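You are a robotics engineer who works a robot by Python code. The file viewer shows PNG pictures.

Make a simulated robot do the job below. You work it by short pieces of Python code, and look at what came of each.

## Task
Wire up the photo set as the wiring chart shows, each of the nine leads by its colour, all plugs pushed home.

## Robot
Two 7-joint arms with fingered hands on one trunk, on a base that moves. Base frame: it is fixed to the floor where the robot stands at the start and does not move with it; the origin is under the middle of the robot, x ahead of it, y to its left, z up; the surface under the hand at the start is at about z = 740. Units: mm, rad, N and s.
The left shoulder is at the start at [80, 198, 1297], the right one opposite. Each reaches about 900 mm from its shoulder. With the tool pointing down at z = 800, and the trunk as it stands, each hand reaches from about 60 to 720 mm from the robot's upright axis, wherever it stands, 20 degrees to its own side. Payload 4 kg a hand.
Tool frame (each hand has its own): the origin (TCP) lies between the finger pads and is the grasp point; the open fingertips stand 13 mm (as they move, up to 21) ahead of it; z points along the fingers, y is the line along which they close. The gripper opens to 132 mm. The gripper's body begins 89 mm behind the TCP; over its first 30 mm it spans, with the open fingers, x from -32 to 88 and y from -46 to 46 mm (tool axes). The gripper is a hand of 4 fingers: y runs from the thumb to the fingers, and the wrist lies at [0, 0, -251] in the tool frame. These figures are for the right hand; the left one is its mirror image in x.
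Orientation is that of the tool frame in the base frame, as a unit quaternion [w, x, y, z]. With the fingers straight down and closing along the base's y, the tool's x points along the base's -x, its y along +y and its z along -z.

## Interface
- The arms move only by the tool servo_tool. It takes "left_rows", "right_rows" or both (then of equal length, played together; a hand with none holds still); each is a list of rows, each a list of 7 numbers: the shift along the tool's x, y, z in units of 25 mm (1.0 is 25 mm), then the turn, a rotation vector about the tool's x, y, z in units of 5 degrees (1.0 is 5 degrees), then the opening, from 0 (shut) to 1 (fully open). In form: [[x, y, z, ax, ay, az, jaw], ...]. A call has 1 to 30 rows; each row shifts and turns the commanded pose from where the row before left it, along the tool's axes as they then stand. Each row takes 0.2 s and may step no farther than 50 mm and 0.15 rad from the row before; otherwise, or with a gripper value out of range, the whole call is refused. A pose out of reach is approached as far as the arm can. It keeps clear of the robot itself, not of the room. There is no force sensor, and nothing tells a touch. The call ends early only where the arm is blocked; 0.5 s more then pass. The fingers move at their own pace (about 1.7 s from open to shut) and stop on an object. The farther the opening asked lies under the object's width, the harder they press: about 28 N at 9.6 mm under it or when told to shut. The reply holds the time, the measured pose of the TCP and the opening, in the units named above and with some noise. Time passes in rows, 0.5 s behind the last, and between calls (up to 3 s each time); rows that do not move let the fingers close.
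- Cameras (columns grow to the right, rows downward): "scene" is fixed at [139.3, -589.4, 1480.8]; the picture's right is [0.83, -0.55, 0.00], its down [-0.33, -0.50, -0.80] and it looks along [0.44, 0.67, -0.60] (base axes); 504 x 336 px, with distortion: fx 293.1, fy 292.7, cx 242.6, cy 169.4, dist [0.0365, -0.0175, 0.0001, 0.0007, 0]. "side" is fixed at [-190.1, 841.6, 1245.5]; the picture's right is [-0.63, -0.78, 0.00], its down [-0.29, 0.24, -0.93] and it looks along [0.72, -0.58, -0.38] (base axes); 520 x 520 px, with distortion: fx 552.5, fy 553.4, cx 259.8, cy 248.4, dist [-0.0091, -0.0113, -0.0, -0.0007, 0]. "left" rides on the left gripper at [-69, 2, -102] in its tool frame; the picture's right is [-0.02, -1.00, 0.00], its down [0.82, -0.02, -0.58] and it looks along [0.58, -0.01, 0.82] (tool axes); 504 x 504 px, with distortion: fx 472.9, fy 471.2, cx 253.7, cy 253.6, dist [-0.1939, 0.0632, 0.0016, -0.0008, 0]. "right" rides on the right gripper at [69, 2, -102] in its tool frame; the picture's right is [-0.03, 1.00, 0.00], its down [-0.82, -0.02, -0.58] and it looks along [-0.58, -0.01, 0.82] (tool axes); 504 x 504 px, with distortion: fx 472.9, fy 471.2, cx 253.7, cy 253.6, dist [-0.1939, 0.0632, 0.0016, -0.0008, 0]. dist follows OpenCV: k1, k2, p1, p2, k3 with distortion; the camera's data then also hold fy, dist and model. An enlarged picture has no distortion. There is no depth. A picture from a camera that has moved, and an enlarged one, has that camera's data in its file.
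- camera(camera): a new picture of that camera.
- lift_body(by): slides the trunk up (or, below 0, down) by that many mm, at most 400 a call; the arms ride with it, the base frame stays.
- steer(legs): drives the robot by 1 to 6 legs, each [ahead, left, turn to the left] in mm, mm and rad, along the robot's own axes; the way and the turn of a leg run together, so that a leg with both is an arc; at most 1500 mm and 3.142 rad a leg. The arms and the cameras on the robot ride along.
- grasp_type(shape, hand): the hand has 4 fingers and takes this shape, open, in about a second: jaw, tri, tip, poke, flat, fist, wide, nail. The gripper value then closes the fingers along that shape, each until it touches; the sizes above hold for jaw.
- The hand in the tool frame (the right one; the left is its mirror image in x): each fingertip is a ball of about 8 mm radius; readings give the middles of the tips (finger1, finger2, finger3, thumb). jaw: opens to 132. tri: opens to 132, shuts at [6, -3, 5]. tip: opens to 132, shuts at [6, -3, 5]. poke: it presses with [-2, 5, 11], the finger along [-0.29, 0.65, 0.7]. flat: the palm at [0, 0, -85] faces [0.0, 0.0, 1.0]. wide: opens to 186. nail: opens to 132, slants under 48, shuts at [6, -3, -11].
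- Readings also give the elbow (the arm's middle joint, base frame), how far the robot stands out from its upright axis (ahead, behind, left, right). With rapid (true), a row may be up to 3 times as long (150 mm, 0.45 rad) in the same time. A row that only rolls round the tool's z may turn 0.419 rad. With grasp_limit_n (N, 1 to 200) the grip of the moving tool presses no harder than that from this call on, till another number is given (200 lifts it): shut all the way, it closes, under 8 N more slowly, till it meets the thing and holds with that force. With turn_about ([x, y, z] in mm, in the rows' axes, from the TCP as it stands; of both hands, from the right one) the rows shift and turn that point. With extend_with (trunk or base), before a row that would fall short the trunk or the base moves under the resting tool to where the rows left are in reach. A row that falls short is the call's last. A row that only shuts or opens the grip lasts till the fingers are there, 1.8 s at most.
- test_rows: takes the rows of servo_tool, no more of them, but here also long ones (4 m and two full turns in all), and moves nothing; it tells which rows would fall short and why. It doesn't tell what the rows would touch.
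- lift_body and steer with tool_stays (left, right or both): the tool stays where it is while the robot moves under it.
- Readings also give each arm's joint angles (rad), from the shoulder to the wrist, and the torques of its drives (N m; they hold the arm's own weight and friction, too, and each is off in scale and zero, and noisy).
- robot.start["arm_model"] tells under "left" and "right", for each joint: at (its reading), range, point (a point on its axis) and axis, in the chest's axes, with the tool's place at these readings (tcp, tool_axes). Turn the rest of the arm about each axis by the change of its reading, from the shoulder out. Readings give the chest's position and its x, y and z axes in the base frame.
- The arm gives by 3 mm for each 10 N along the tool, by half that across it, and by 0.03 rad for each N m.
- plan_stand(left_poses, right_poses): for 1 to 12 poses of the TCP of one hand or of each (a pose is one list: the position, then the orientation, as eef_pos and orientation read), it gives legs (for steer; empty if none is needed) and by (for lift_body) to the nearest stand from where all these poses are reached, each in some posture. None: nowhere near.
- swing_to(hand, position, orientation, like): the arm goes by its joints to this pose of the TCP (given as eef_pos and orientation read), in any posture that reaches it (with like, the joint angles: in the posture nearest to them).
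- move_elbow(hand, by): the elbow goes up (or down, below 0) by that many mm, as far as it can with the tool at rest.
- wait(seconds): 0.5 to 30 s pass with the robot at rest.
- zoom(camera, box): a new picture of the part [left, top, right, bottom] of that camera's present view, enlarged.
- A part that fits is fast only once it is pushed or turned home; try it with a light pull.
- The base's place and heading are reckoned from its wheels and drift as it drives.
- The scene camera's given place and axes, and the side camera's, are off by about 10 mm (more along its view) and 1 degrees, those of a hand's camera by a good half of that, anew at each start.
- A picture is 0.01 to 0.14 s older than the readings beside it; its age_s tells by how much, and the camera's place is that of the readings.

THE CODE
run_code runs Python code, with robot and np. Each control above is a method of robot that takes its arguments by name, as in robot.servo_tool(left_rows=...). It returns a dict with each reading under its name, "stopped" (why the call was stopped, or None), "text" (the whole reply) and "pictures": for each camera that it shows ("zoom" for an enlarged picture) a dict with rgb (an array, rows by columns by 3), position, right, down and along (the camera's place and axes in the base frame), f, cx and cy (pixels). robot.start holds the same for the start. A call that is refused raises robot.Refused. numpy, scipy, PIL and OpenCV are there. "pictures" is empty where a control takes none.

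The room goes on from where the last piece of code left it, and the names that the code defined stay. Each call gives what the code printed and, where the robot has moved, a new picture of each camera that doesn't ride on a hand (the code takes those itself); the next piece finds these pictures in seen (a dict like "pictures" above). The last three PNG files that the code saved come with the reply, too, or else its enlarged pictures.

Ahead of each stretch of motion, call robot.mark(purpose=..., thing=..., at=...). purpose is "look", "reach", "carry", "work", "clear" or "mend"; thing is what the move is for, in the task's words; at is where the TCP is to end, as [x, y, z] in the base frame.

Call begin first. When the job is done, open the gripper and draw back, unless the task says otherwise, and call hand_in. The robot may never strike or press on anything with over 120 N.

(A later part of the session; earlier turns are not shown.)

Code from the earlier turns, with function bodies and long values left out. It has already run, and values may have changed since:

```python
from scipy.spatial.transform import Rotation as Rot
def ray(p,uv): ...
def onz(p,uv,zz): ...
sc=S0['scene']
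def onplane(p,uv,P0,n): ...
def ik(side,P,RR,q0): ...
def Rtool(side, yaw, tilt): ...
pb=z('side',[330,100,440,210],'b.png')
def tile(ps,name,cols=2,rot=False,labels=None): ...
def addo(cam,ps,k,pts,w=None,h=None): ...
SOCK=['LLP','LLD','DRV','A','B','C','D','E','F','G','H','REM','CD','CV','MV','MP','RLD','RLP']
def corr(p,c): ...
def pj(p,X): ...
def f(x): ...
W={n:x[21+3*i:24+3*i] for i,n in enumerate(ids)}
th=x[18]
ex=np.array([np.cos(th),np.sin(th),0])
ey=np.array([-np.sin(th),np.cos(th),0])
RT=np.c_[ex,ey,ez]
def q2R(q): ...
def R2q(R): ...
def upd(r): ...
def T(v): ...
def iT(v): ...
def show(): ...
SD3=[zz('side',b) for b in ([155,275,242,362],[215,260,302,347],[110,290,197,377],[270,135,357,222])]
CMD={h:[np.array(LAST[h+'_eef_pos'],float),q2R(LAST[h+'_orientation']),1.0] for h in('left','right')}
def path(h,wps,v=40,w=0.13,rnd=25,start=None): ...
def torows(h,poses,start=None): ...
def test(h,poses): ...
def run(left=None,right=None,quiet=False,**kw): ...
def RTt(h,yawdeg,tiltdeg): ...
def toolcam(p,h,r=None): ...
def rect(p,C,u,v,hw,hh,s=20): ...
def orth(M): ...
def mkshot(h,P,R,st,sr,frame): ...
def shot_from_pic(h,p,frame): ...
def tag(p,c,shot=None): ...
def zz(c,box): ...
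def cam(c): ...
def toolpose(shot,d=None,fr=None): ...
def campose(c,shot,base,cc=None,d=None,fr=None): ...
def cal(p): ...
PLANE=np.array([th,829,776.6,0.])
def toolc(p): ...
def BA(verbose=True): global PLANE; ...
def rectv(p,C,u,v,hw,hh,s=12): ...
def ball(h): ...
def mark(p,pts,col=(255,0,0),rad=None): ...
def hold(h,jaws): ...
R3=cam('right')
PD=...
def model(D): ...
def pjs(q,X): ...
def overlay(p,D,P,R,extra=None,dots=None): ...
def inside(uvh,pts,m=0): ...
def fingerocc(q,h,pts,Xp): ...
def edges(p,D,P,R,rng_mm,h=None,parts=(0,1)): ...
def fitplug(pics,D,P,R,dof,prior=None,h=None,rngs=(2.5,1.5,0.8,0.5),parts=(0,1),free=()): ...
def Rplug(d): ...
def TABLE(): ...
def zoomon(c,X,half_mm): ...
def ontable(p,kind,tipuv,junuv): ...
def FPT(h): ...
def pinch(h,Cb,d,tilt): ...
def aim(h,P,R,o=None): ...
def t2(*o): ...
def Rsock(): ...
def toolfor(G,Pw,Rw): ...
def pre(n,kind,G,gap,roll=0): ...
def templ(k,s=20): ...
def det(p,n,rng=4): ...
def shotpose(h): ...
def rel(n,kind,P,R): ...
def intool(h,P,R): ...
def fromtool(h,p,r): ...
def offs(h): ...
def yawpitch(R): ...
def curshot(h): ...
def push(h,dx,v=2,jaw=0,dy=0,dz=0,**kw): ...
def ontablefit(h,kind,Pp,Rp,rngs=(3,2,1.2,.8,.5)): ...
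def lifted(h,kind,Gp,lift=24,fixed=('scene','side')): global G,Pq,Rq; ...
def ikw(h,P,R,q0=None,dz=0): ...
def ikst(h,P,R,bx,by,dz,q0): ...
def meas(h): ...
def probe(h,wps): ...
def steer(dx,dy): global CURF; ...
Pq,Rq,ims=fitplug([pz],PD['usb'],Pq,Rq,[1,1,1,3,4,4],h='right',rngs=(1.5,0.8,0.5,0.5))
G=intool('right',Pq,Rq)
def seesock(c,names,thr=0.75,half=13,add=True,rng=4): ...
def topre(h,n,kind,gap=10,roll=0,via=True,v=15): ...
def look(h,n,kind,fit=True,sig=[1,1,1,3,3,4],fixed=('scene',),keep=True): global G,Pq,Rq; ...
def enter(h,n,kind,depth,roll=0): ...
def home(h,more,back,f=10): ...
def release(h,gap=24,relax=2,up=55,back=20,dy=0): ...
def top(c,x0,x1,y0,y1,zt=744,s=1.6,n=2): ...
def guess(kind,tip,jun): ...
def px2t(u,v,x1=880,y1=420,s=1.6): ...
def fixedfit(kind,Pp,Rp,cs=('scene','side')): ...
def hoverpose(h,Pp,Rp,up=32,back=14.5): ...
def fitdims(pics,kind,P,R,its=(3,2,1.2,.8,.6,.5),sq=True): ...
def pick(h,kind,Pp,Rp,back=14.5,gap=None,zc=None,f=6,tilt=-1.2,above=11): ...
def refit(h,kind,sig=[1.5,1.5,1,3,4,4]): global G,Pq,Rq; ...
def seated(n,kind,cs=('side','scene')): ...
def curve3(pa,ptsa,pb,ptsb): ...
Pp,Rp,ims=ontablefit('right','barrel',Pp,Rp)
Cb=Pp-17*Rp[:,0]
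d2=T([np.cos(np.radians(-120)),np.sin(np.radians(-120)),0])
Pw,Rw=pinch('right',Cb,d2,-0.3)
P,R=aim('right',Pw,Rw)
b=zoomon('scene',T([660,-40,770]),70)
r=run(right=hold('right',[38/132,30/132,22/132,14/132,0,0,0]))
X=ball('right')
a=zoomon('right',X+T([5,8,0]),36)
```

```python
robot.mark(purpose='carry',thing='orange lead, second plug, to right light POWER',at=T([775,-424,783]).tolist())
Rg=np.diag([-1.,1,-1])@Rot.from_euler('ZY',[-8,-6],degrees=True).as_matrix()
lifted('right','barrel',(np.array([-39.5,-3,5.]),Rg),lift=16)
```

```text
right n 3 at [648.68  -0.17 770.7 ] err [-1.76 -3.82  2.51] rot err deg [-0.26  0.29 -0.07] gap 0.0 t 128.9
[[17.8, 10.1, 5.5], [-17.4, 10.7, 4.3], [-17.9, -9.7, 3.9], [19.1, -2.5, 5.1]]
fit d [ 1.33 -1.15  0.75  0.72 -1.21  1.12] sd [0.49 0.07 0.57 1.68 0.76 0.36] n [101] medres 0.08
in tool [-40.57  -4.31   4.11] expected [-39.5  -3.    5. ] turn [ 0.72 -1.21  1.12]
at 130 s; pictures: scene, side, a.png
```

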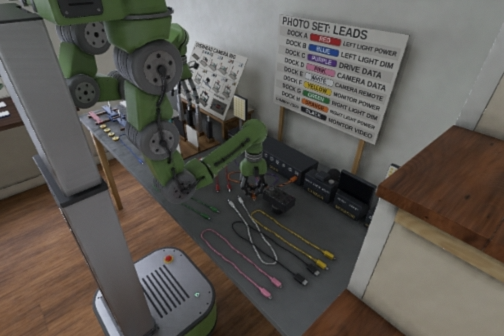

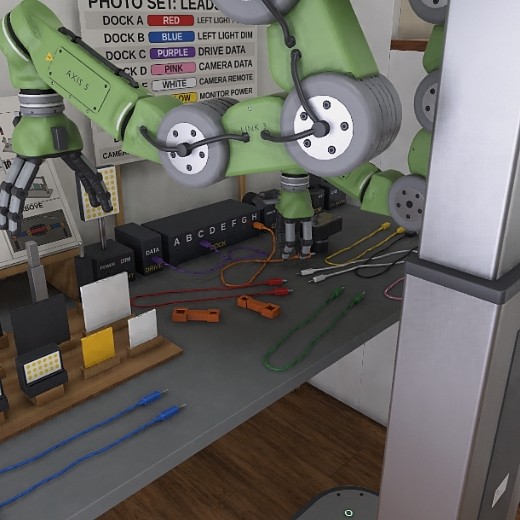

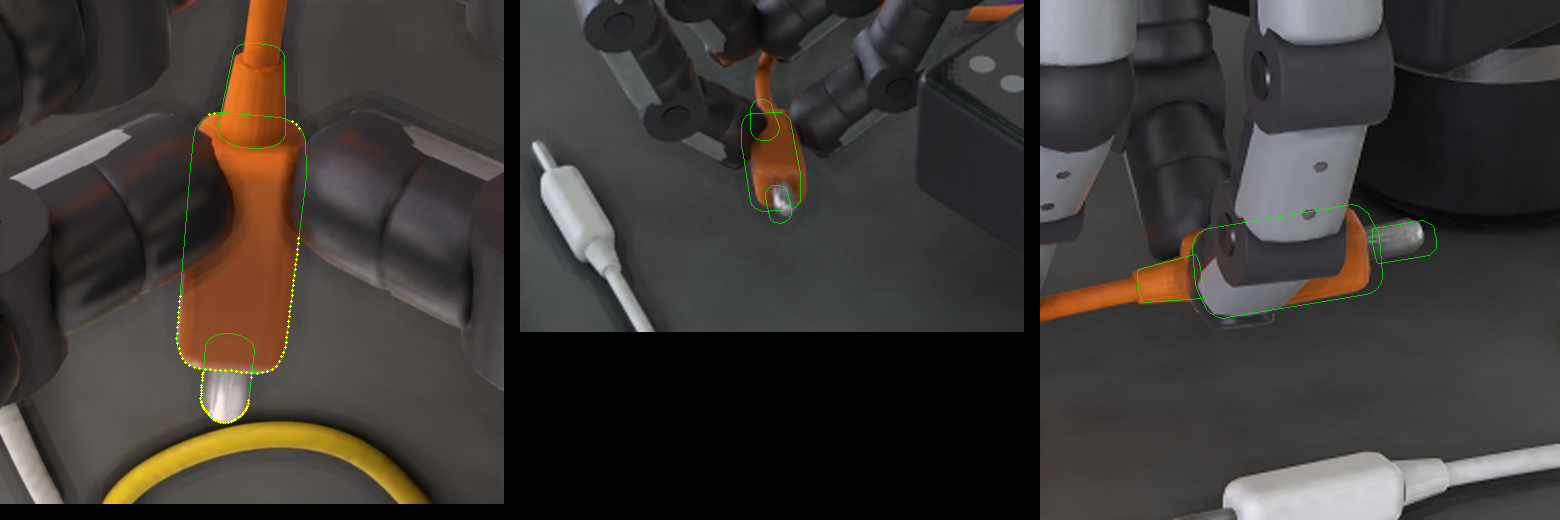

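```python
tag(pb,'side')
def vline(p,uvs):
    q=cal(p); v=ray(q,uvs); return q['position'],v
o1_,v1=vline(R3,[(338,437),(347,500)]); o2_,v2=vline(pb,[(225,435),(220,515)])
for a_,b_ in((0,0),(1,1)):
    t=np.linalg.solve(np.c_[v1[a_][:2],-v2[b_][:2]],(o2_-o1_)[:2]); print('seam',iT(o1_+t[0]*v1[a_]),iT(o2_+t[1]*v2[b_]))
for xx in(850,860,870,880): print(xx,'panel BR',iT(onplane(cal(pb),(42,265),T([xx,0,0]),ex)),'TR',iT(onplane(cal(pb),(48,103),T([xx,0,0]),ex)))
print('pole base',iT(onz(cal(SD3[3]),(860-520,797-520),812.5)))
print('shelf',iT(onplane(cal(tag(dict(sc),'scene')),(378,187),T([0,-485,0]),ey)),iT(onplane(cal(tag(dict(sc),'scene')),(378,187),T([0,-475,0]),ey)))
refit('right','barrel'); tile([zoomon('side',T([860,-400,900]),130),zoomon('scene',T([800,-400,900]),200)],'a.png')
```

```text
seam [ 752.2  -487.87  721.03] [ 752.2  -487.87  786.63]
seam [ 752.45 -490.83  761.47] [ 752.45 -490.83  733.99]
850 panel BR [ 850.   -421.77  887.14] TR [ 850.   -417.96  985.19]
860 panel BR [ 860.   -435.35  883.27] TR [ 860.   -431.5   982.37]
870 panel BR [ 870.   -448.93  879.4 ] TR [ 870.   -445.05  979.55]
880 panel BR [ 880.   -462.52  875.54] TR [ 880.   -458.59  976.72]
pole base [ 870.19 -398.5   812.5 ]
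shelf [ 462.52 -485.   1190.72] [ 492.8  -475.   1168.06]
fit d [ 0.17  0.92  0.7   0.61 -0.26  2.02] sd [0.51 0.07 0.61 1.88 0.77 0.4 ] n [104] medres 0.07
in tool [-40.76  -3.41   3.39]
at 133 s; pictures: a.png
```

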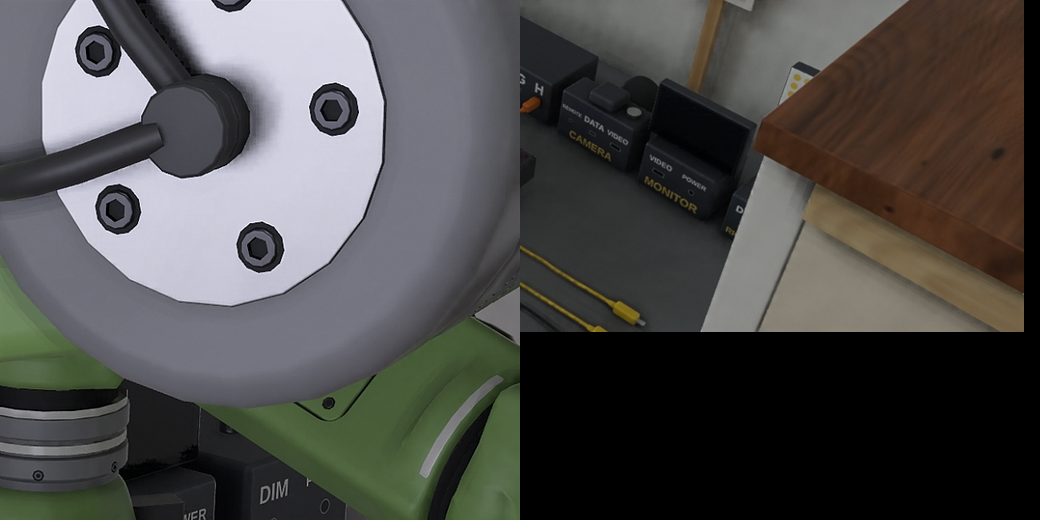

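```python
Pt,Rt=shotpose('right'); hz=zoomon('side',Pt+[0,0,110],90)
wp=[(T([660,15,815]),RTt('right',-118,0),0,20),(T([750,15,815]),RTt('right',-100,0),0,22),(T([768,-40,815]),RTt('right',-90,0),0,22),(T([768,-210,815]),RTt('right',-90,0),0,22)]
r=run(right=path('right',wp,w=0.12)); print(r['right_fingertips'])
ims=refit('right','barrel')
im=rectv(hz,Pt+Rt@[0,0,-110],Rt[:,0],Rt[:,2],70,60,s=4)
tile(ims+[im,zoomon('side',T([740,0,760]),190)],'a.png',cols=3)
```

```text
right n 19 at [ 770.01 -211.01  816.9 ] err [ 2.01 -1.01  1.9 ] rot err deg [-0.09 -0.08 -0.04] gap 0.0 t 139.6
[[17.8, 10.1, 5.5], [-17.4, 10.7, 4.3], [-17.9, -9.7, 3.9], [19.1, -2.5, 5.1]]
fit d [ 0.64  0.7   0.47  0.18 -2.15  1.72] sd [0.53 0.06 0.64 1.91 0.84 0.41] n [101] medres 0.09
in tool [-41.39  -2.77   2.82]
at 140 s; pictures: scene, side, a.png
```

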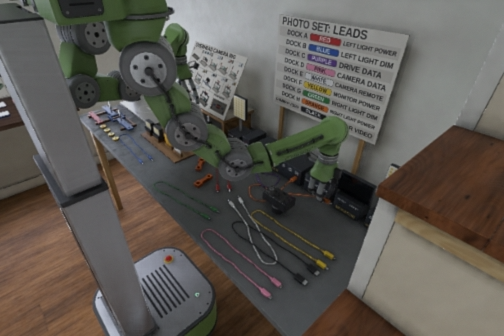

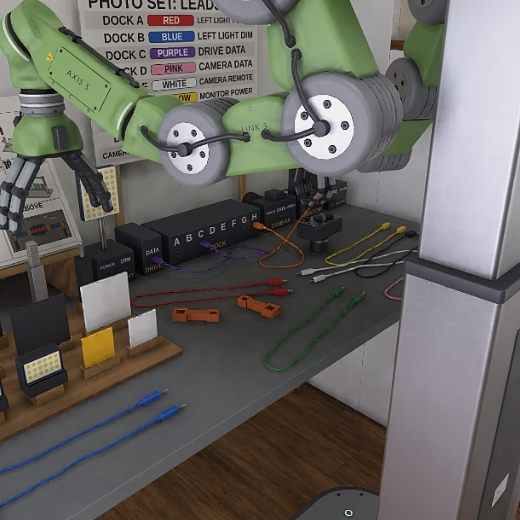

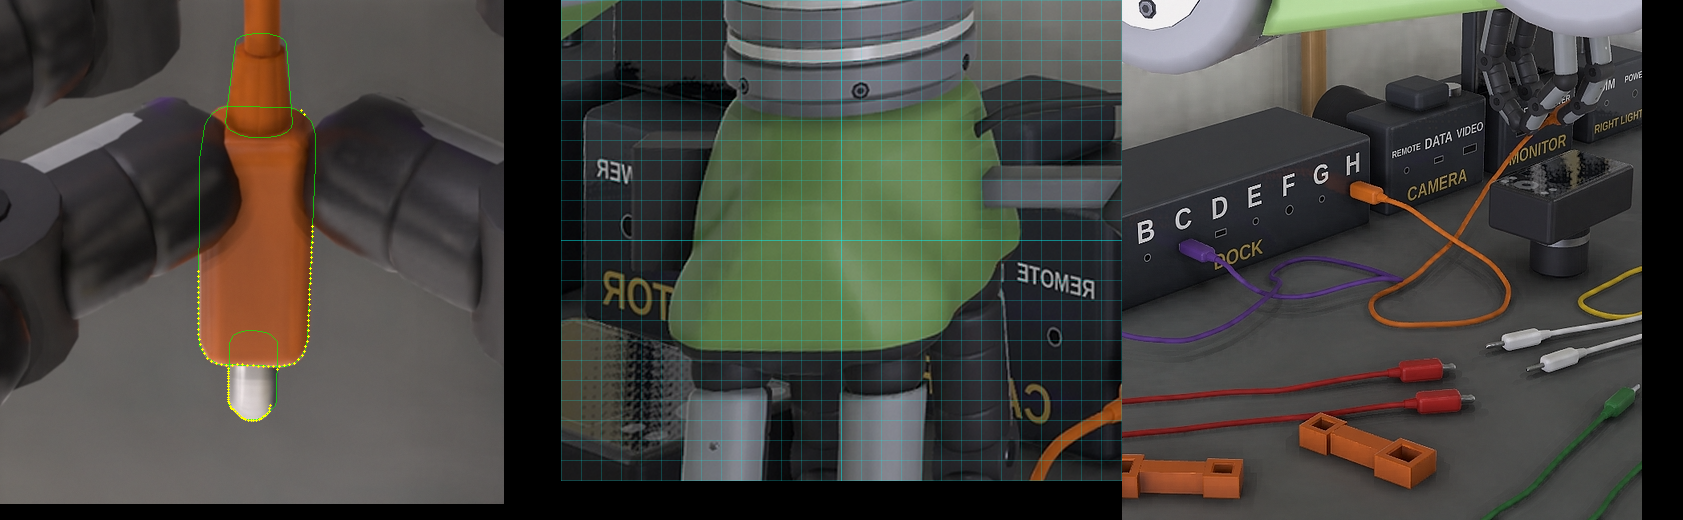

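```python
r=steer(0,-128)
def pre(n,kind,G,gap,roll=0,up=0,yaw=0):
    Rs=Rsock(); Rw=Rs@Rot.from_euler('ZYX',[yaw,-up,roll],degrees=True).as_matrix(); tip=W[n]-Rs[:,0]*gap
    return toolfor(G,tip-Rw[:,0]*PD[kind]['ml'],Rw)
P1,R1_=aim('right',*pre('RLP','barrel',G,16,up=4)); print(iT(P1),RT.T@R1_)
wp=[(T([758,-385,808]),R1_,0,20),(P1+T([-2,14,10]),R1_,0,15)]
r=run(right=path('right',wp,w=0.12)); print(r['right_fingertips'])
seesock('right',SOCK,rng=7); BA(False); ims=refit('right','barrel'); rel('RLP','barrel',Pq,Rq)
tile(ims+[cam('right'),zoomon('side',T([760,-100,760]),160)],'a.png',cols=3)
```

```text
base [252.91  78.04] heading 0.115 stopped None err [array([-0.54, -4.47,  0.1 ]), array([ 2.06, -3.14,  0.8 ])]
[ 762.34 -417.09  782.5 ] [[-0.99 -0.05 -0.1 ]
 [-0.05  1.   -0.01]
 [ 0.1  -0.01 -1.  ]]
right n 17 at [ 760.6  -404.12  795.3 ] err [ 0.26 -1.03  2.8 ] rot err deg [ 0.05 -0.03  0.24] gap 0.0 t 145.5
[[17.8, 10.1, 5.5], [-17.4, 10.7, 4.3], [-17.9, -9.7, 3.9], [19.1, -2.5, 5.1]]
right sockets score(dy,dz): MP:- RLD:0.94(0.6,-2.9) RLP:0.95(-0.2,-3.0)
fit d [-0.35 -0.39  0.69 -0.6  -0.02 -1.  ] sd [0.5  0.06 0.65 1.91 0.82 0.41] n [111] medres 0.19
in tool [-40.92  -3.15   2.21]
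tip rel RLP [-17.7   15.6   12.81] face rel [-26.67  15.7   12.17] yaw -0.6 nosedown -4.1 roll -0.3
at 146 s; pictures: scene, side, a.png
```

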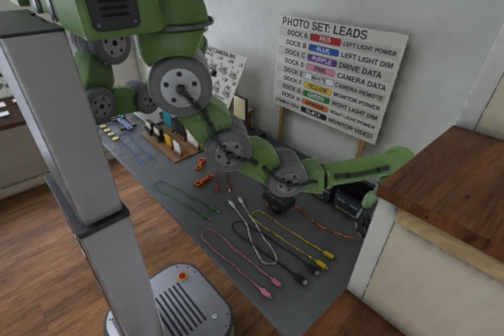

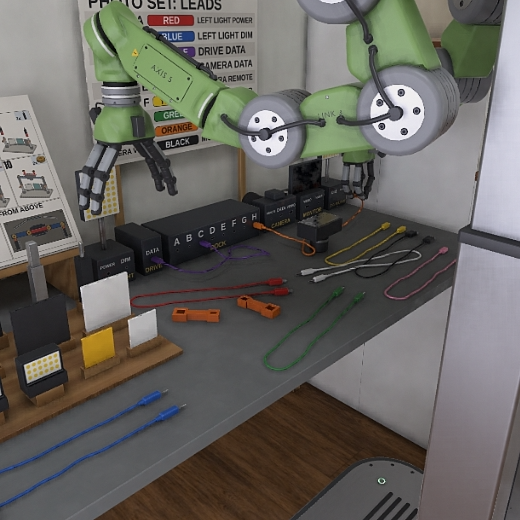

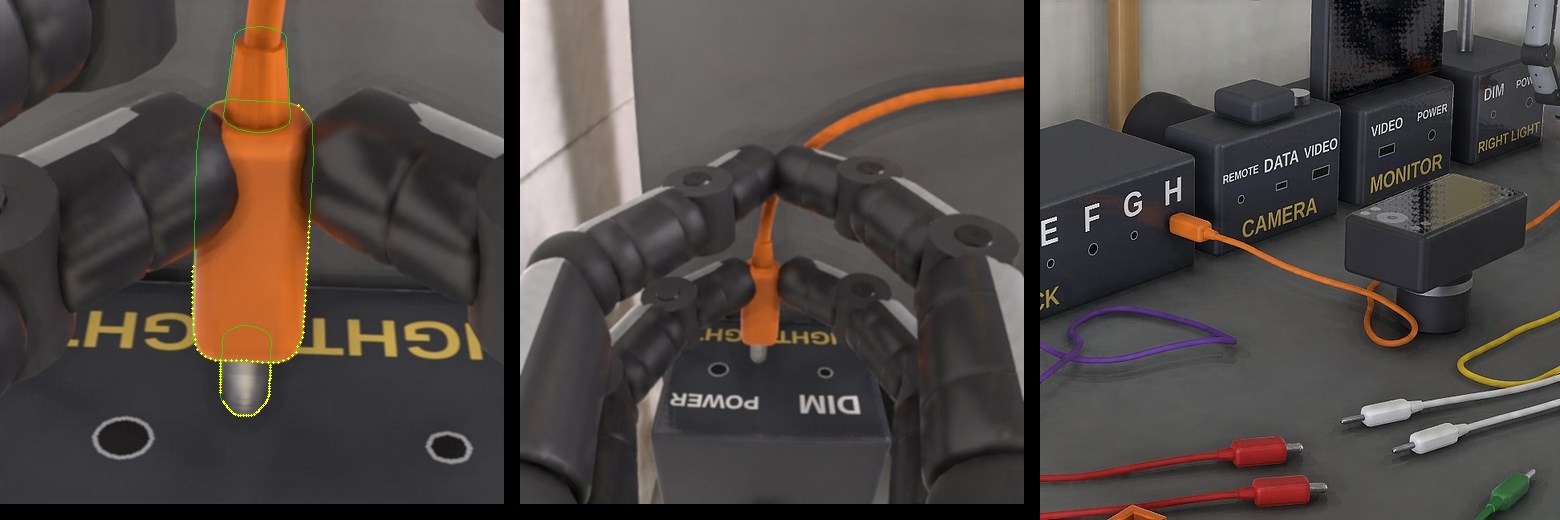

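```python
P1,R1_=aim('right',*pre('RLP','barrel',G,6,up=4))
r=run(right=path('right',[(P1,R1_,0,8)])); print(r['right_joint torques'])
look('right','RLP','barrel',fixed=('side',),sig=[.7,1,.7,3,3,4])
I=top('scene',590,790,-200,0,zt=813,s=2,n=1); I.save('b.png')
```

```text
right n 5 at [ 772.63 -422.03  783.  ] err [ 0.67 -2.69  3.26] rot err deg [-0.11  0.14  0.15] gap 0.0 t 147.4
[-0.22, 18.77, 11.59, 6.09, -0.09, -0.09, 0.06]
right sockets score(dy,dz): RLD:- RLP:0.89(-0.9,0.8)
fit d [-0.1  -0.09  0.33  0.45 -0.46 -0.32] sd [0.37 0.06 0.48 1.88 0.82 0.39] n [115] medres 0.17
tip rel RLP [-6.35 -0.93  0.41] face rel [-15.32  -0.86  -0.27] yaw -0.4 nosedown -4.3 roll 0.3
in tool [-40.75  -3.22   1.9 ] was [-40.92  -3.15   2.21]
at 148 s; pictures: scene, side, a.png, b.png
```

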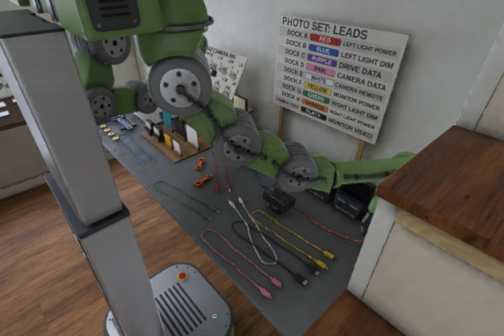

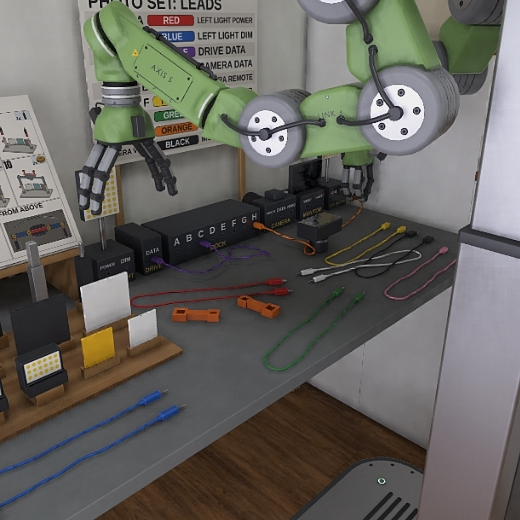

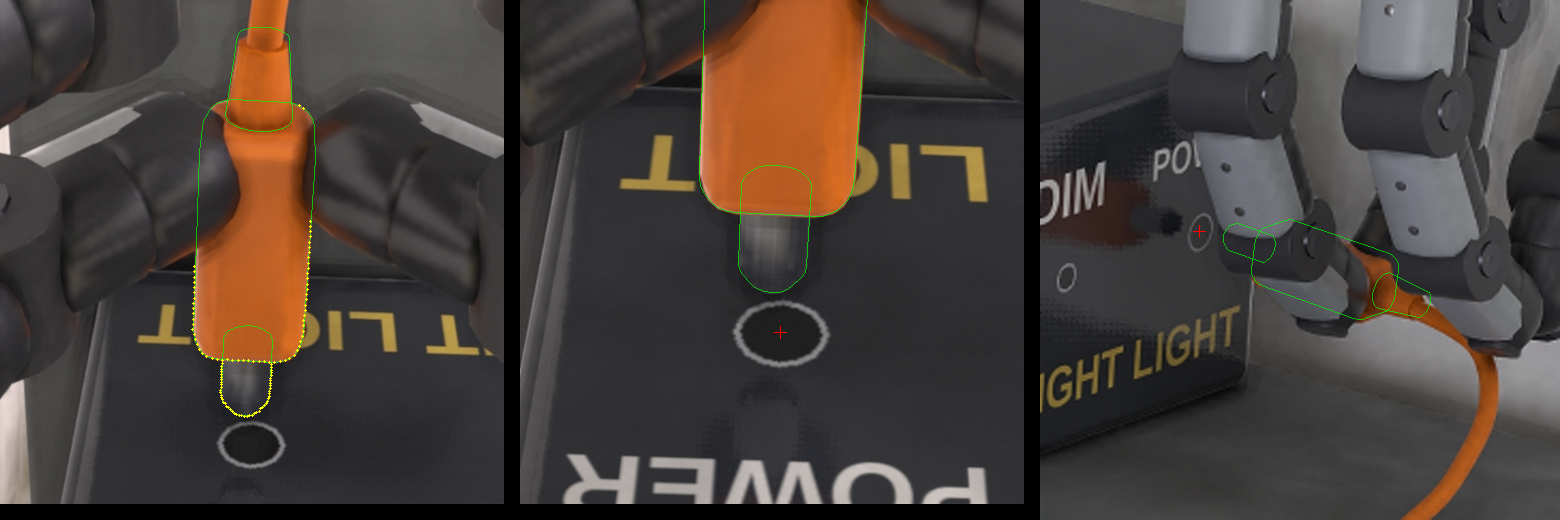

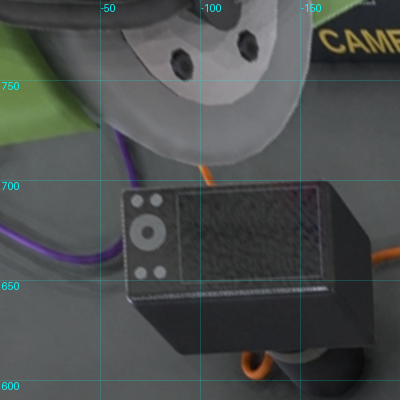

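```python
def enter(h,n,kind,depth,**kw):
    P1,R1_=aim(h,*pre(n,kind,G,3,**kw)); robot.mark(purpose='work',thing=f'plug into socket {n}',at=pre(n,kind,G,-PD[kind]['ml'],**kw)[0].tolist())
    r=run(**{h:path(h,[(P1,R1_,0,3.5),(P1+Rsock()@[3+depth,0,0],R1_,0,2.5)])}); print('tq',r[h+'_joint torques'],r[h+'_fingertips'])
    Pq,Rq=fromtool(h,*G); rel(n,kind,Pq,Rq)
    return [zoomon(h,Pq-12*Rq[:,0],27),zoomon(h,Pq+3*Rq[:,0],14)]
tile(enter('right','RLP','barrel',8,up=3.5)+[zoomon('side',W['RLP']+T([-20,0,0]),35)],'a.png',cols=3)
```

```text
right n 7 at [ 785.31 -422.    780.9 ] err [-1.08 -3.23  0.89] rot err deg [-0.01  0.05  0.02] gap 0.0 t 149.2
tq [-1.31, 21.1, 13.02, 7.33, 0.52, -0.41, 0.05] [[17.8, 10.1, 5.5], [-17.4, 10.7, 4.3], [-17.9, -9.7, 3.9], [19.1, -2.5, 5.1]]
tip rel RLP [ 6.47 -1.12 -2.1 ] face rel [-2.51 -1.09 -2.66] yaw -0.1 nosedown -3.6 roll 0.1
at 149 s; pictures: scene, side, a.png
```

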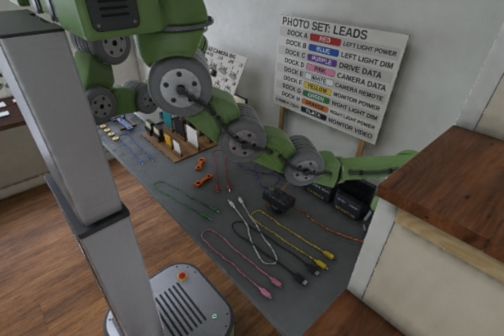

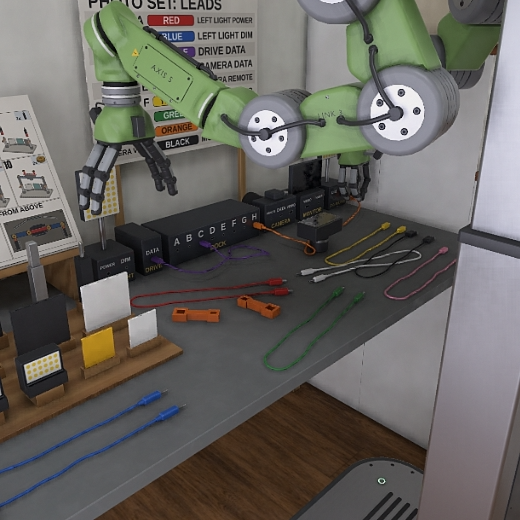

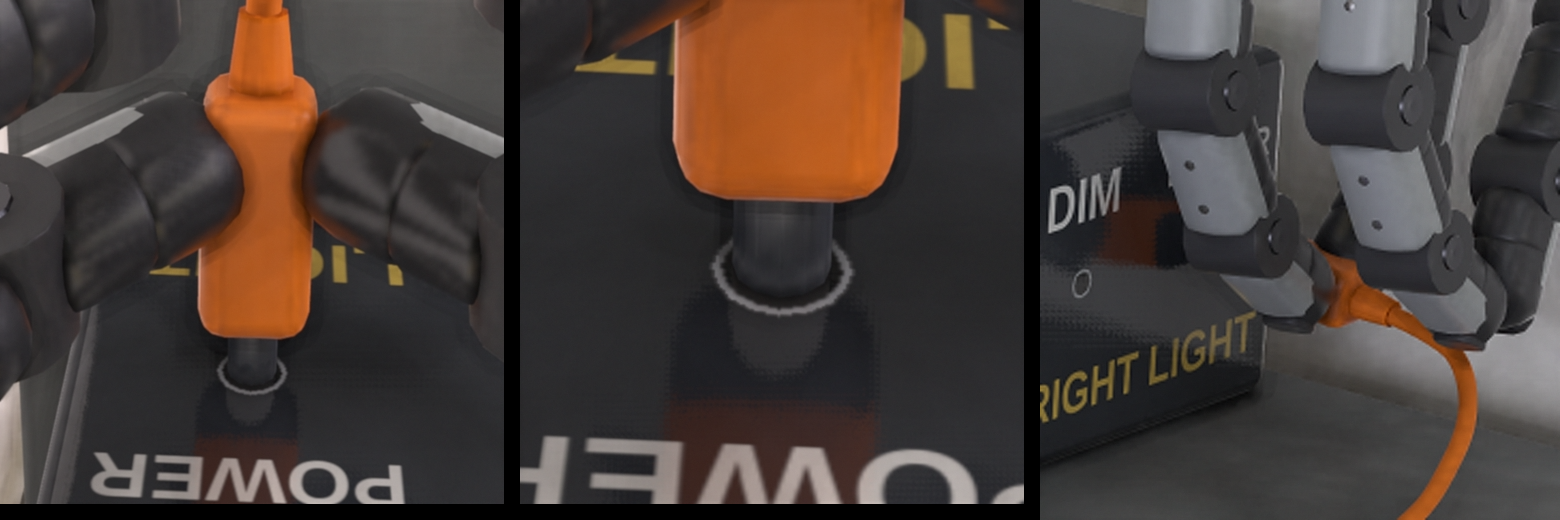

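```python
def refit_in(h,n,kind,slip=0):
    """plug partly in: fit the body, and the shot's offset from the visible part of the ring"""
    global G,Pq,Rq
    seesock(h,[n],thr=0.45); BA(False)
    Pq,Rq=fromtool(h,*G); Pq=Pq-slip*Rq[:,0]; pz=zoomon(h,Pq-12*Rq[:,0],27)
    Pq,Rq,ims=fitplug([pz],PD[kind],Pq,Rq,[2,1,.7,3,4,4],h=h,rngs=(2.5,1.5,0.8,0.5,0.5),parts=(0,)); G=intool(h,Pq,Rq); print('in tool',G[0]); rel(n,kind,Pq,Rq)
    return ims
ims=refit_in('right','RLP','barrel',3.5)
tile(ims+[overlay(zoomon('side',W['RLP']+T([-20,0,0]),35),PD['barrel'],Pq,Rq,[W['RLP']])],'a.png')
```

```text
right sockets score(dy,dz): RLP:0.61(-0.5,-0.2)
fit d [ 0.15  0.38  0.44 -0.1  -0.58  0.94] sd [0.49 0.18 0.49 2.1  2.91 0.71] n [63] medres 0.18
in tool [-37.42  -2.59   2.05]
tip rel RLP [ 3.24 -0.08 -1.7 ] face rel [-5.74 -0.21 -2.35] yaw 0.8 nosedown -4.2 roll -0.1
at 149 s; pictures: a.png
```

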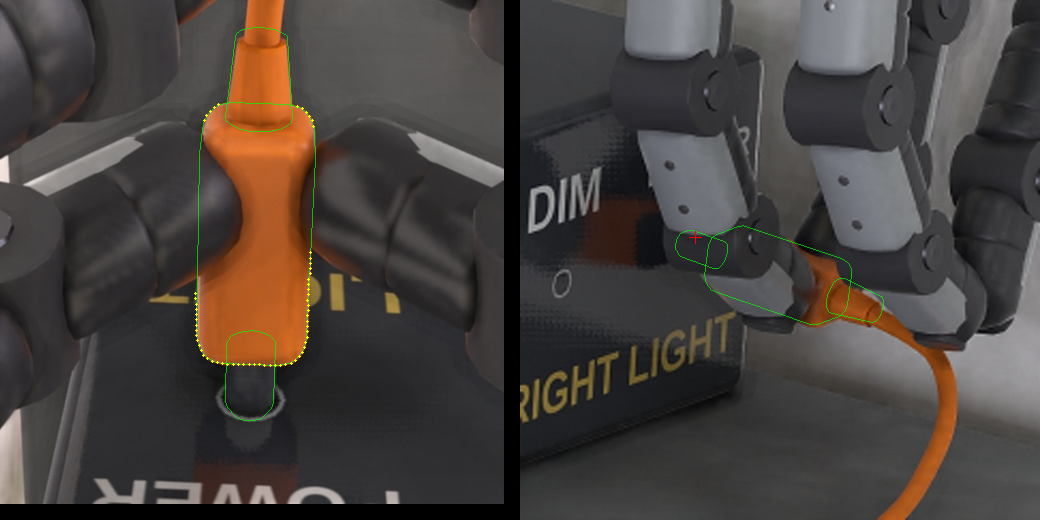

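```python
P,R,_=CMD['right']
r=run(right=hold('right',[0,0])+path('right',[(P+Rsock()@[5,0,0.4],R,0,2)]),grasp_limit_n=12); print(r['right_joint torques'],r['right_fingertips'])
Pq,Rq=fromtool('right',*G)
tile([zoomon('right',Pq-12*Rq[:,0],27),zoomon('right',Pq+3*Rq[:,0],14),zoomon('side',W['RLP']+T([-20,0,0]),35)],'a.png',cols=3)
```

```text
right n 7 at [ 789.03 -421.09  783.3 ] err [-2.36 -2.31  2.89] rot err deg [0.1  0.28 0.01] gap 0.0 t 151.0
[-2.32, 22.52, 13.99, 8.05, 0.58, -0.29, 0.05] [[17.6, 9.4, 5.4], [-17.3, 9.0, 4.1], [-18.0, -8.6, 4.2], [18.6, -1.6, 4.0]]
at 151 s; pictures: scene, side, a.png
```

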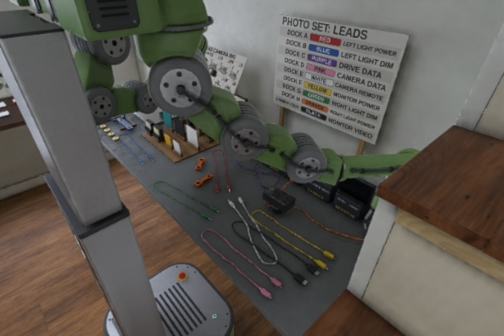

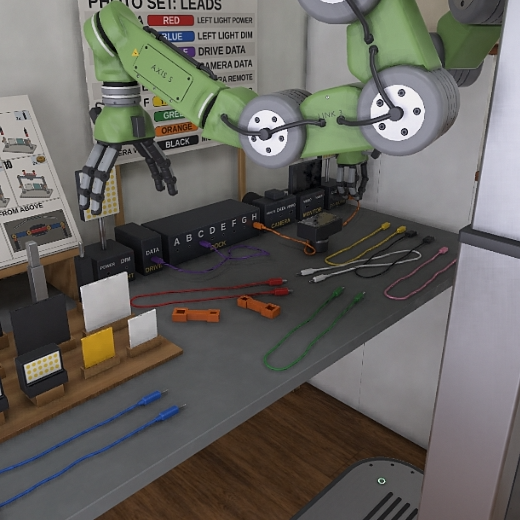

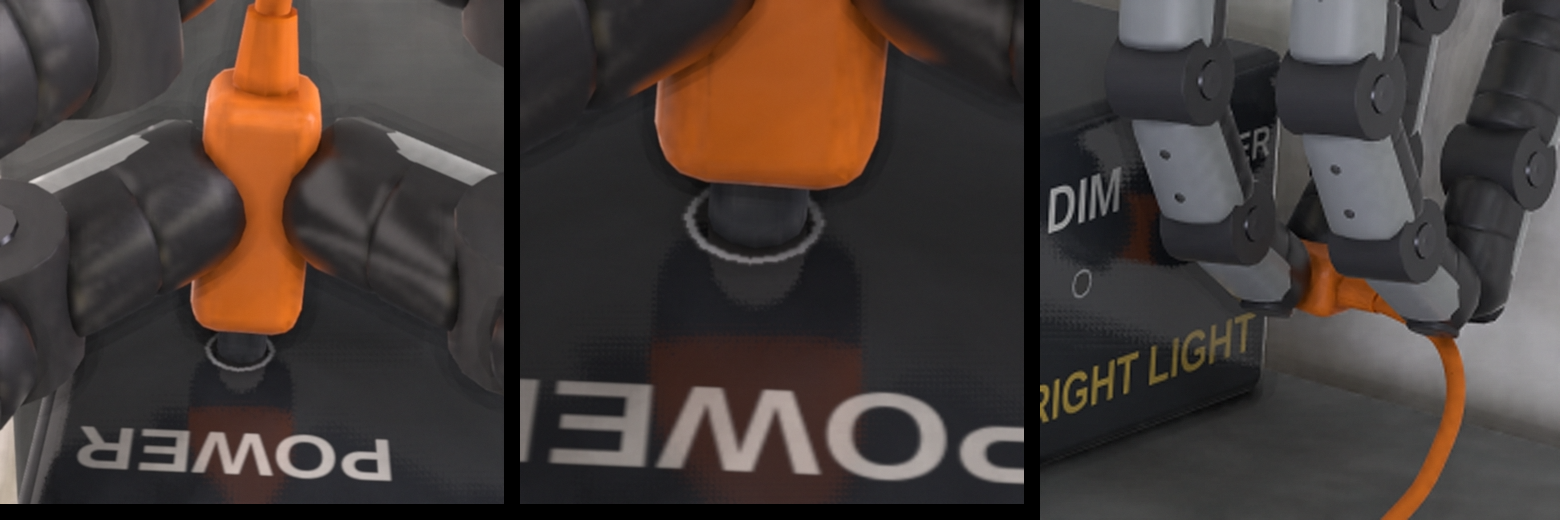

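```python
P,R,_=CMD['right']; Cb=P+R@FPT('right'); R2=Rot.from_rotvec(np.radians(-4.5)*Rsock()[:,1]).as_matrix()@R
print('z axis',RT.T@R[:,2],RT.T@R2[:,2]); assert abs((RT.T@R2[:,2])[0])<abs((RT.T@R[:,2])[0])
wp=[(Cb+Rsock()@[3,0,-0.6]-R2@FPT('right'),R2,0,1.2),(Cb+Rsock()@[8,0,-0.8]-R2@FPT('right'),R2,0,2)]
r=run(right=path('right',wp)); print(r['right_joint torques'],r['right_fingertips'])
Pq,Rq=fromtool('right',*G)
tile([zoomon('right',Pq-12*Rq[:,0],27),zoomon('right',Pq-2*Rq[:,0],14),zoomon('side',W['RLP']+T([-20,0,0]),35)],'a.png',cols=3)
```

```text
z axis [-0.11 -0.01 -0.99] [-0.03 -0.01 -1.  ]
right n 7 at [ 796.56 -421.21  779.5 ] err [-2.35 -2.39  1.27] rot err deg [-0.3   0.43  0.14] gap 0.0 t 152.9
[-4.34, 23.68, 14.7, 8.67, 1.68, -1.03, 0.05] [[17.6, 9.4, 5.4], [-18.0, 9.0, 4.3], [-18.0, -8.6, 4.2], [18.6, -1.6, 4.0]]
at 153 s; pictures: scene, side, a.png
```

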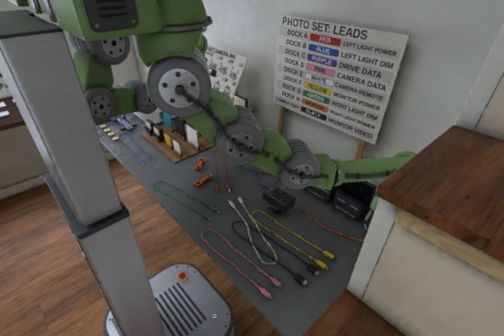

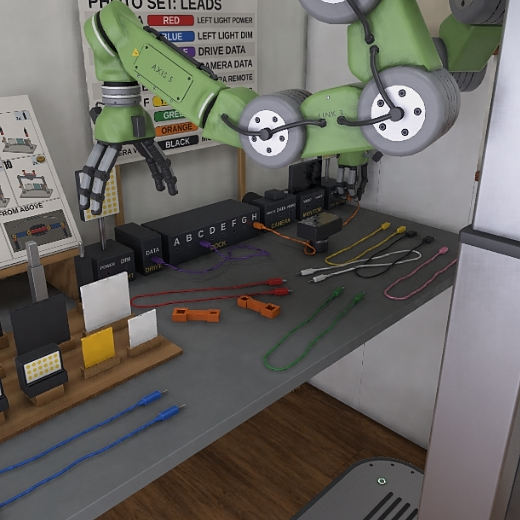

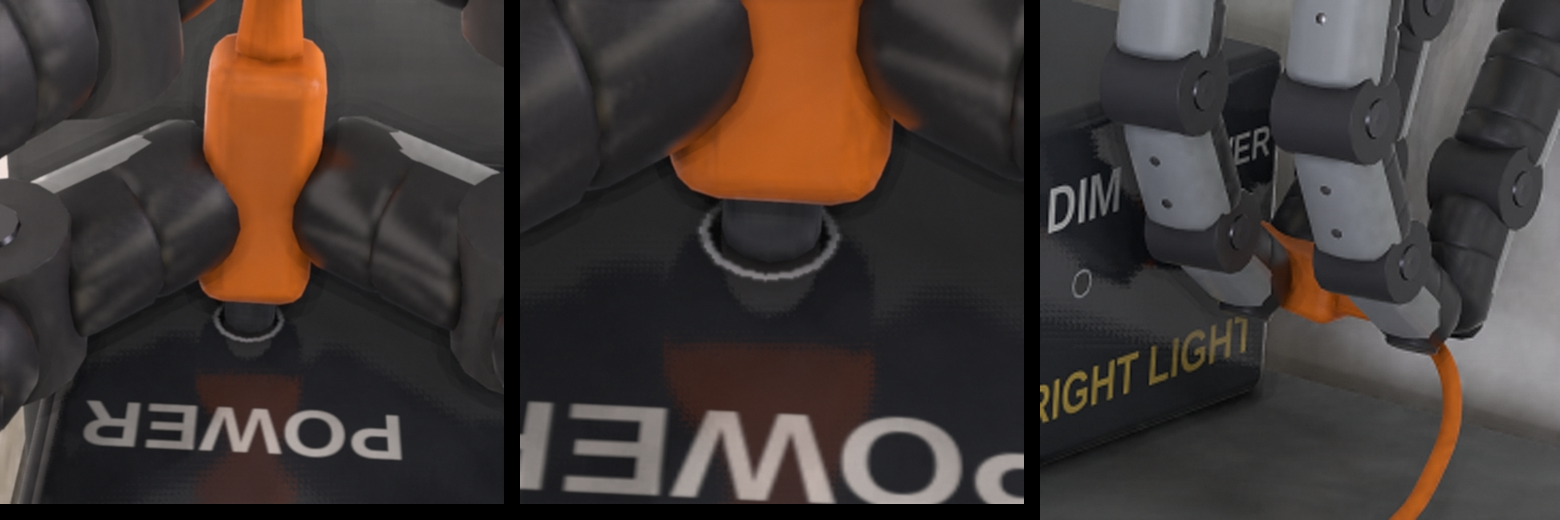

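```python
robot.mark(purpose='mend',thing='orange plug in right light POWER',at=T([790,-422,781]).tolist())
P,R,_=CMD['right']; Rn=aim('right',P,RTt('right',np.degrees(PLANE[0]-th),0))[1]
Pa=P+Rsock()@[-4,0,0]; Pb=P+Rsock()@[-10,-1,2.5]
r=run(right=[(Pa,R,0),(Pa,R,18/132),(Pa,R,18/132)]+path('right',[(Pb,Rn,18/132,3)],start=(Pa,R,18/132))); print(r['right_joint torques'],r['right_fingertips'])
seesock('right',['RLP','RLD'],thr=0.45); BA(False)
Pq=W['RLP']-5*Rsock()[:,0]; Rq=Rsock(); pz=zoomon('right',Pq-12*Rq[:,0],27); sz=zoomon('side',W['RLP']+T([-20,0,0]),35)
Pq,Rq,ims=fitplug([pz],PD['barrel'],Pq,Rq,[3,.7,.5,5,4,4],h='right',rngs=(2.5,1.5,0.8,0.5,0.5),parts=(0,)); rel('RLP','barrel',Pq,Rq); print(intool('right',Pq,Rq)[0])
tile(ims+[zoomon('right',Pq-30*Rq[:,0],45),overlay(sz,PD['barrel'],Pq,Rq,[W['RLP']])],'a.png',cols=3)
```

```text
right n 7 at [ 789.7  -422.37  782.2 ] err [ 0.78 -2.6   1.47] rot err deg [-0.33 -0.03 -0.  ] gap 17.8 t 155.5
[0.38, 18.12, 11.34, 6.32, 0.04, -0.07, 0.04] [[17.7, 18.0, 4.3], [-18.0, 16.7, 4.9], [-17.8, -18.1, 4.8], [19.7, -17.0, 4.4]]
right sockets score(dy,dz): RLP:- RLD:-
fit d [-0.58 -0.79 -0.48 -0.08 -2.   -1.69] sd [0.41 0.11 0.34 1.3  1.6  0.31] n [113] medres 0.16
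tip rel RLP [ 3.41 -1.05 -0.17] face rel [-5.58 -0.79 -0.48] yaw -1.7 nosedown -2.0 roll -0.1
[-32.83   0.32   5.94]
at 155 s; pictures: scene, side, a.png
```

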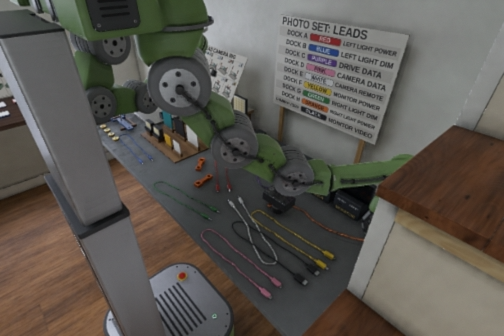

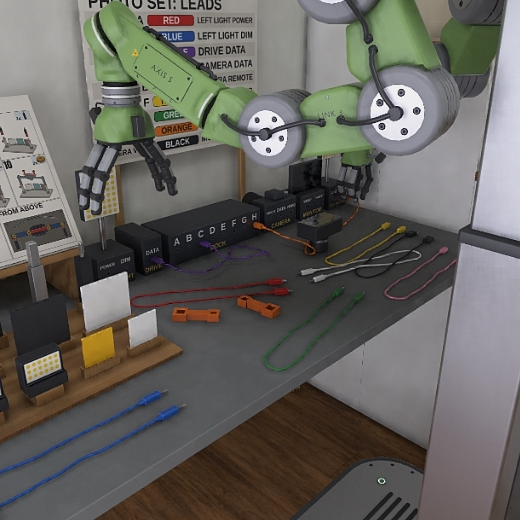

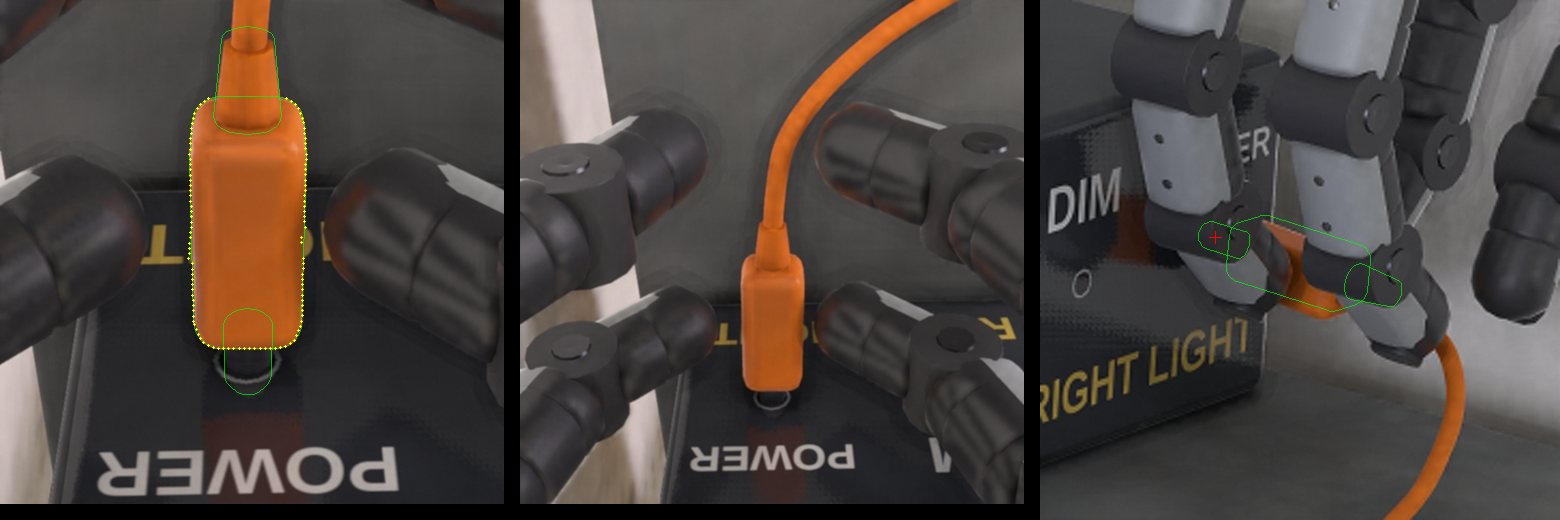

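```python
G=intool('right',Pq,Rq)
r=run(right=hold('right',[0,0,0,0,0]),grasp_limit_n=8); print(r['right_fingertips'])
a=zoomon('right',Pq-20*Rq[:,0],36)
robot.mark(purpose='work',thing='orange plug into right light POWER',at=T([796,-422,781]).tolist())
r=push('right',8,v=2)
Pq,Rq=fromtool('right',*G)
tile([a,zoomon('right',Pq-20*Rq[:,0],36),zoomon('right',Pq-2*Rq[:,0],14)],'a.png',cols=3)
```

```text
right n 5 at [ 789.79 -422.48  782.  ] err [ 0.87 -2.71  1.27] rot err deg [-0.33 -0.03 -0.11] gap 0.1 t 157.2
[[18.3, 7.1, 6.8], [-17.5, 13.2, 4.3], [-17.8, -10.2, 5.5], [19.3, -3.4, 5.6]]
right n 6 at [ 794.45 -422.18  783.2 ] err [-2.47 -2.37  2.47] rot err deg [-0.21  0.08 -0.11] gap 0.1 t 158.7
[[18.0, 6.7, 6.1], [-18.4, 11.8, 4.6], [-18.5, -9.9, 4.3], [19.3, -3.4, 5.6]] tq [-2.72, 22.11, 13.79, 7.94, 1.22, -0.74, 0.03]
at 159 s; pictures: scene, side, a.png
```

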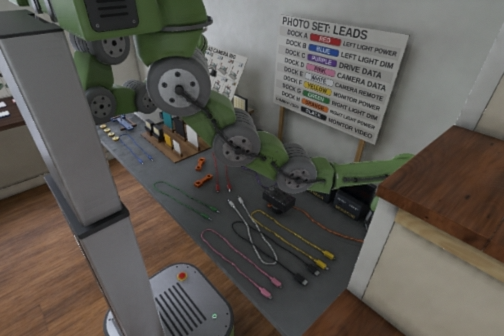

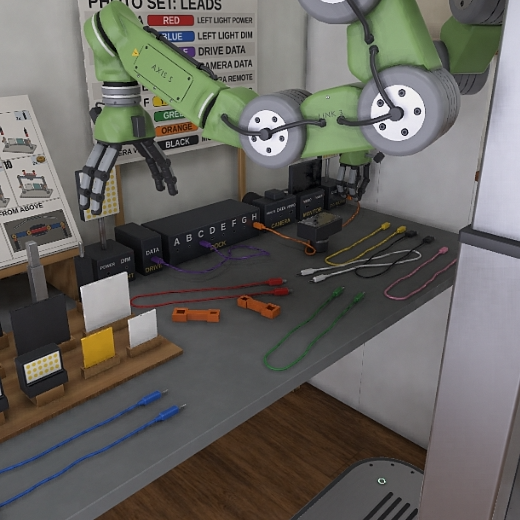

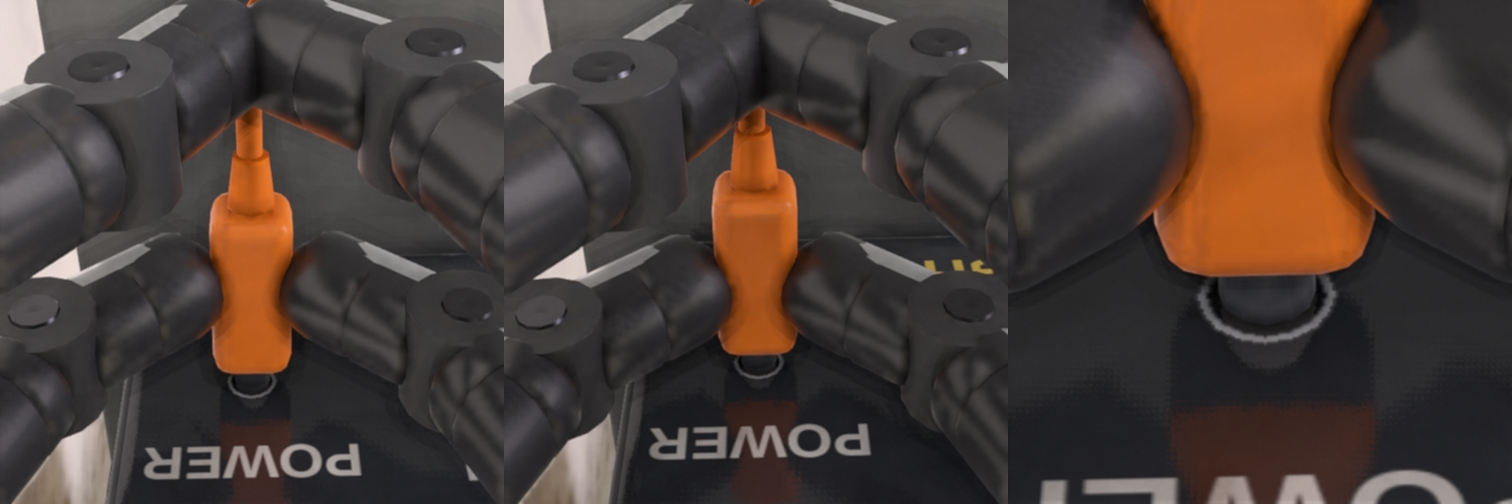

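```python
P,R,_=CMD['right']
Pa=P+Rsock()@[-4,0,0]; Pb=P+Rsock()@[-8-21.5,0,-1.0]
r=run(right=[(Pa,R,0),(Pa,R,18/132),(Pa,R,18/132)]+path('right',[(Pb,R,18/132,7)],start=(Pa,R,18/132))+[(Pb,R,0)]*5,grasp_limit_n=8); print(r['right_joint torques'],r['right_fingertips'])
X=W['RLP']-25*Rsock()[:,0]
tile([zoomon('right',X,36),zoomon('side',X,35)],'a.png')
```

```text
right n 14 at [ 769.03 -422.84  781.5 ] err [ 1.61 -3.15  1.77] rot err deg [-0.34 -0.15  0.11] gap 0.1 t 163.1
[0.06, 16.58, 11.62, 6.77, -0.2, -0.03, 0.03] [[18.6, 6.0, 5.5], [-17.7, 9.4, 5.1], [-17.8, -6.4, 5.1], [18.1, -4.5, 5.0]]
at 163 s; pictures: scene, side, a.png
```

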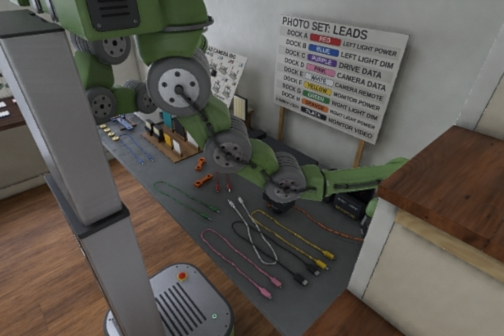

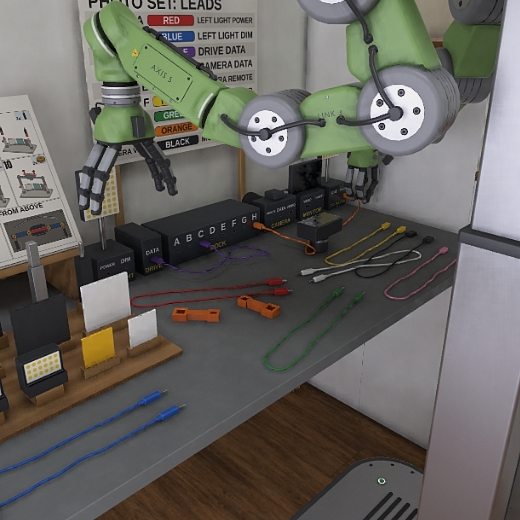

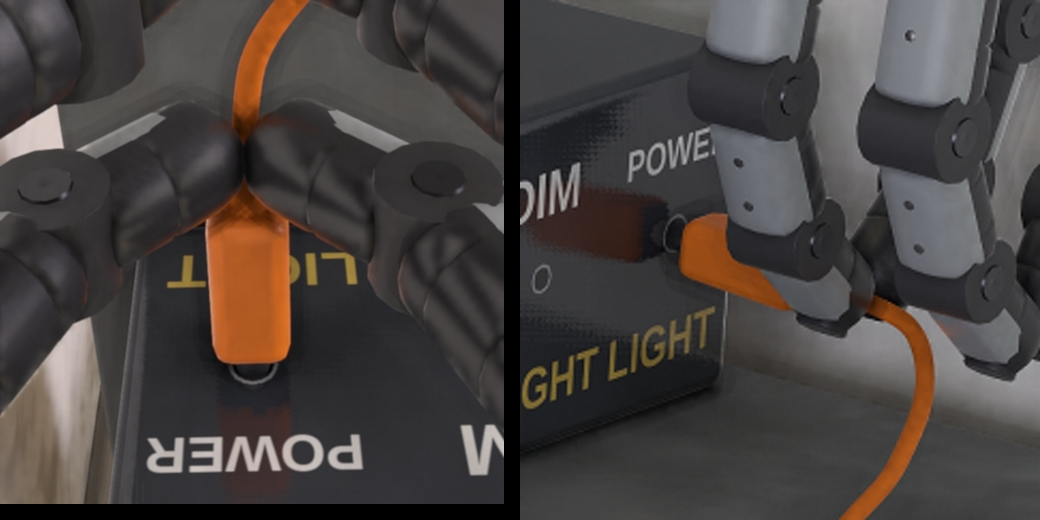

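```python
robot.mark(purpose='work',thing='orange plug into right light POWER',at=T([776,-422,781]).tolist())
a=overlay(zoomon('side',X,35),PD['barrel'],W['RLP']-5*Rsock()[:,0],Rsock())
r=push('right',14,v=2.5,dz=0.7,grasp_limit_n=10)
tile([a,zoomon('right',X,36),zoomon('right',W['RLP'],14),overlay(zoomon('side',X,35),PD['barrel'],W['RLP'],Rsock())],'a.png')
```

```text
right n 8 at [ 773.44 -422.92  779.8 ] err [-7.97 -3.17 -0.63] rot err deg [-0.18  0.53  0.  ] gap 0.1 t 164.8
[[18.6, 6.0, 5.5], [-18.3, 8.0, 5.6], [-17.8, -6.4, 5.1], [18.1, -4.5, 5.0]] tq [-5.94, 25.92, 17.44, 10.74, 2.77, -1.63, 0.06]
at 165 s; pictures: scene, side, a.png
```

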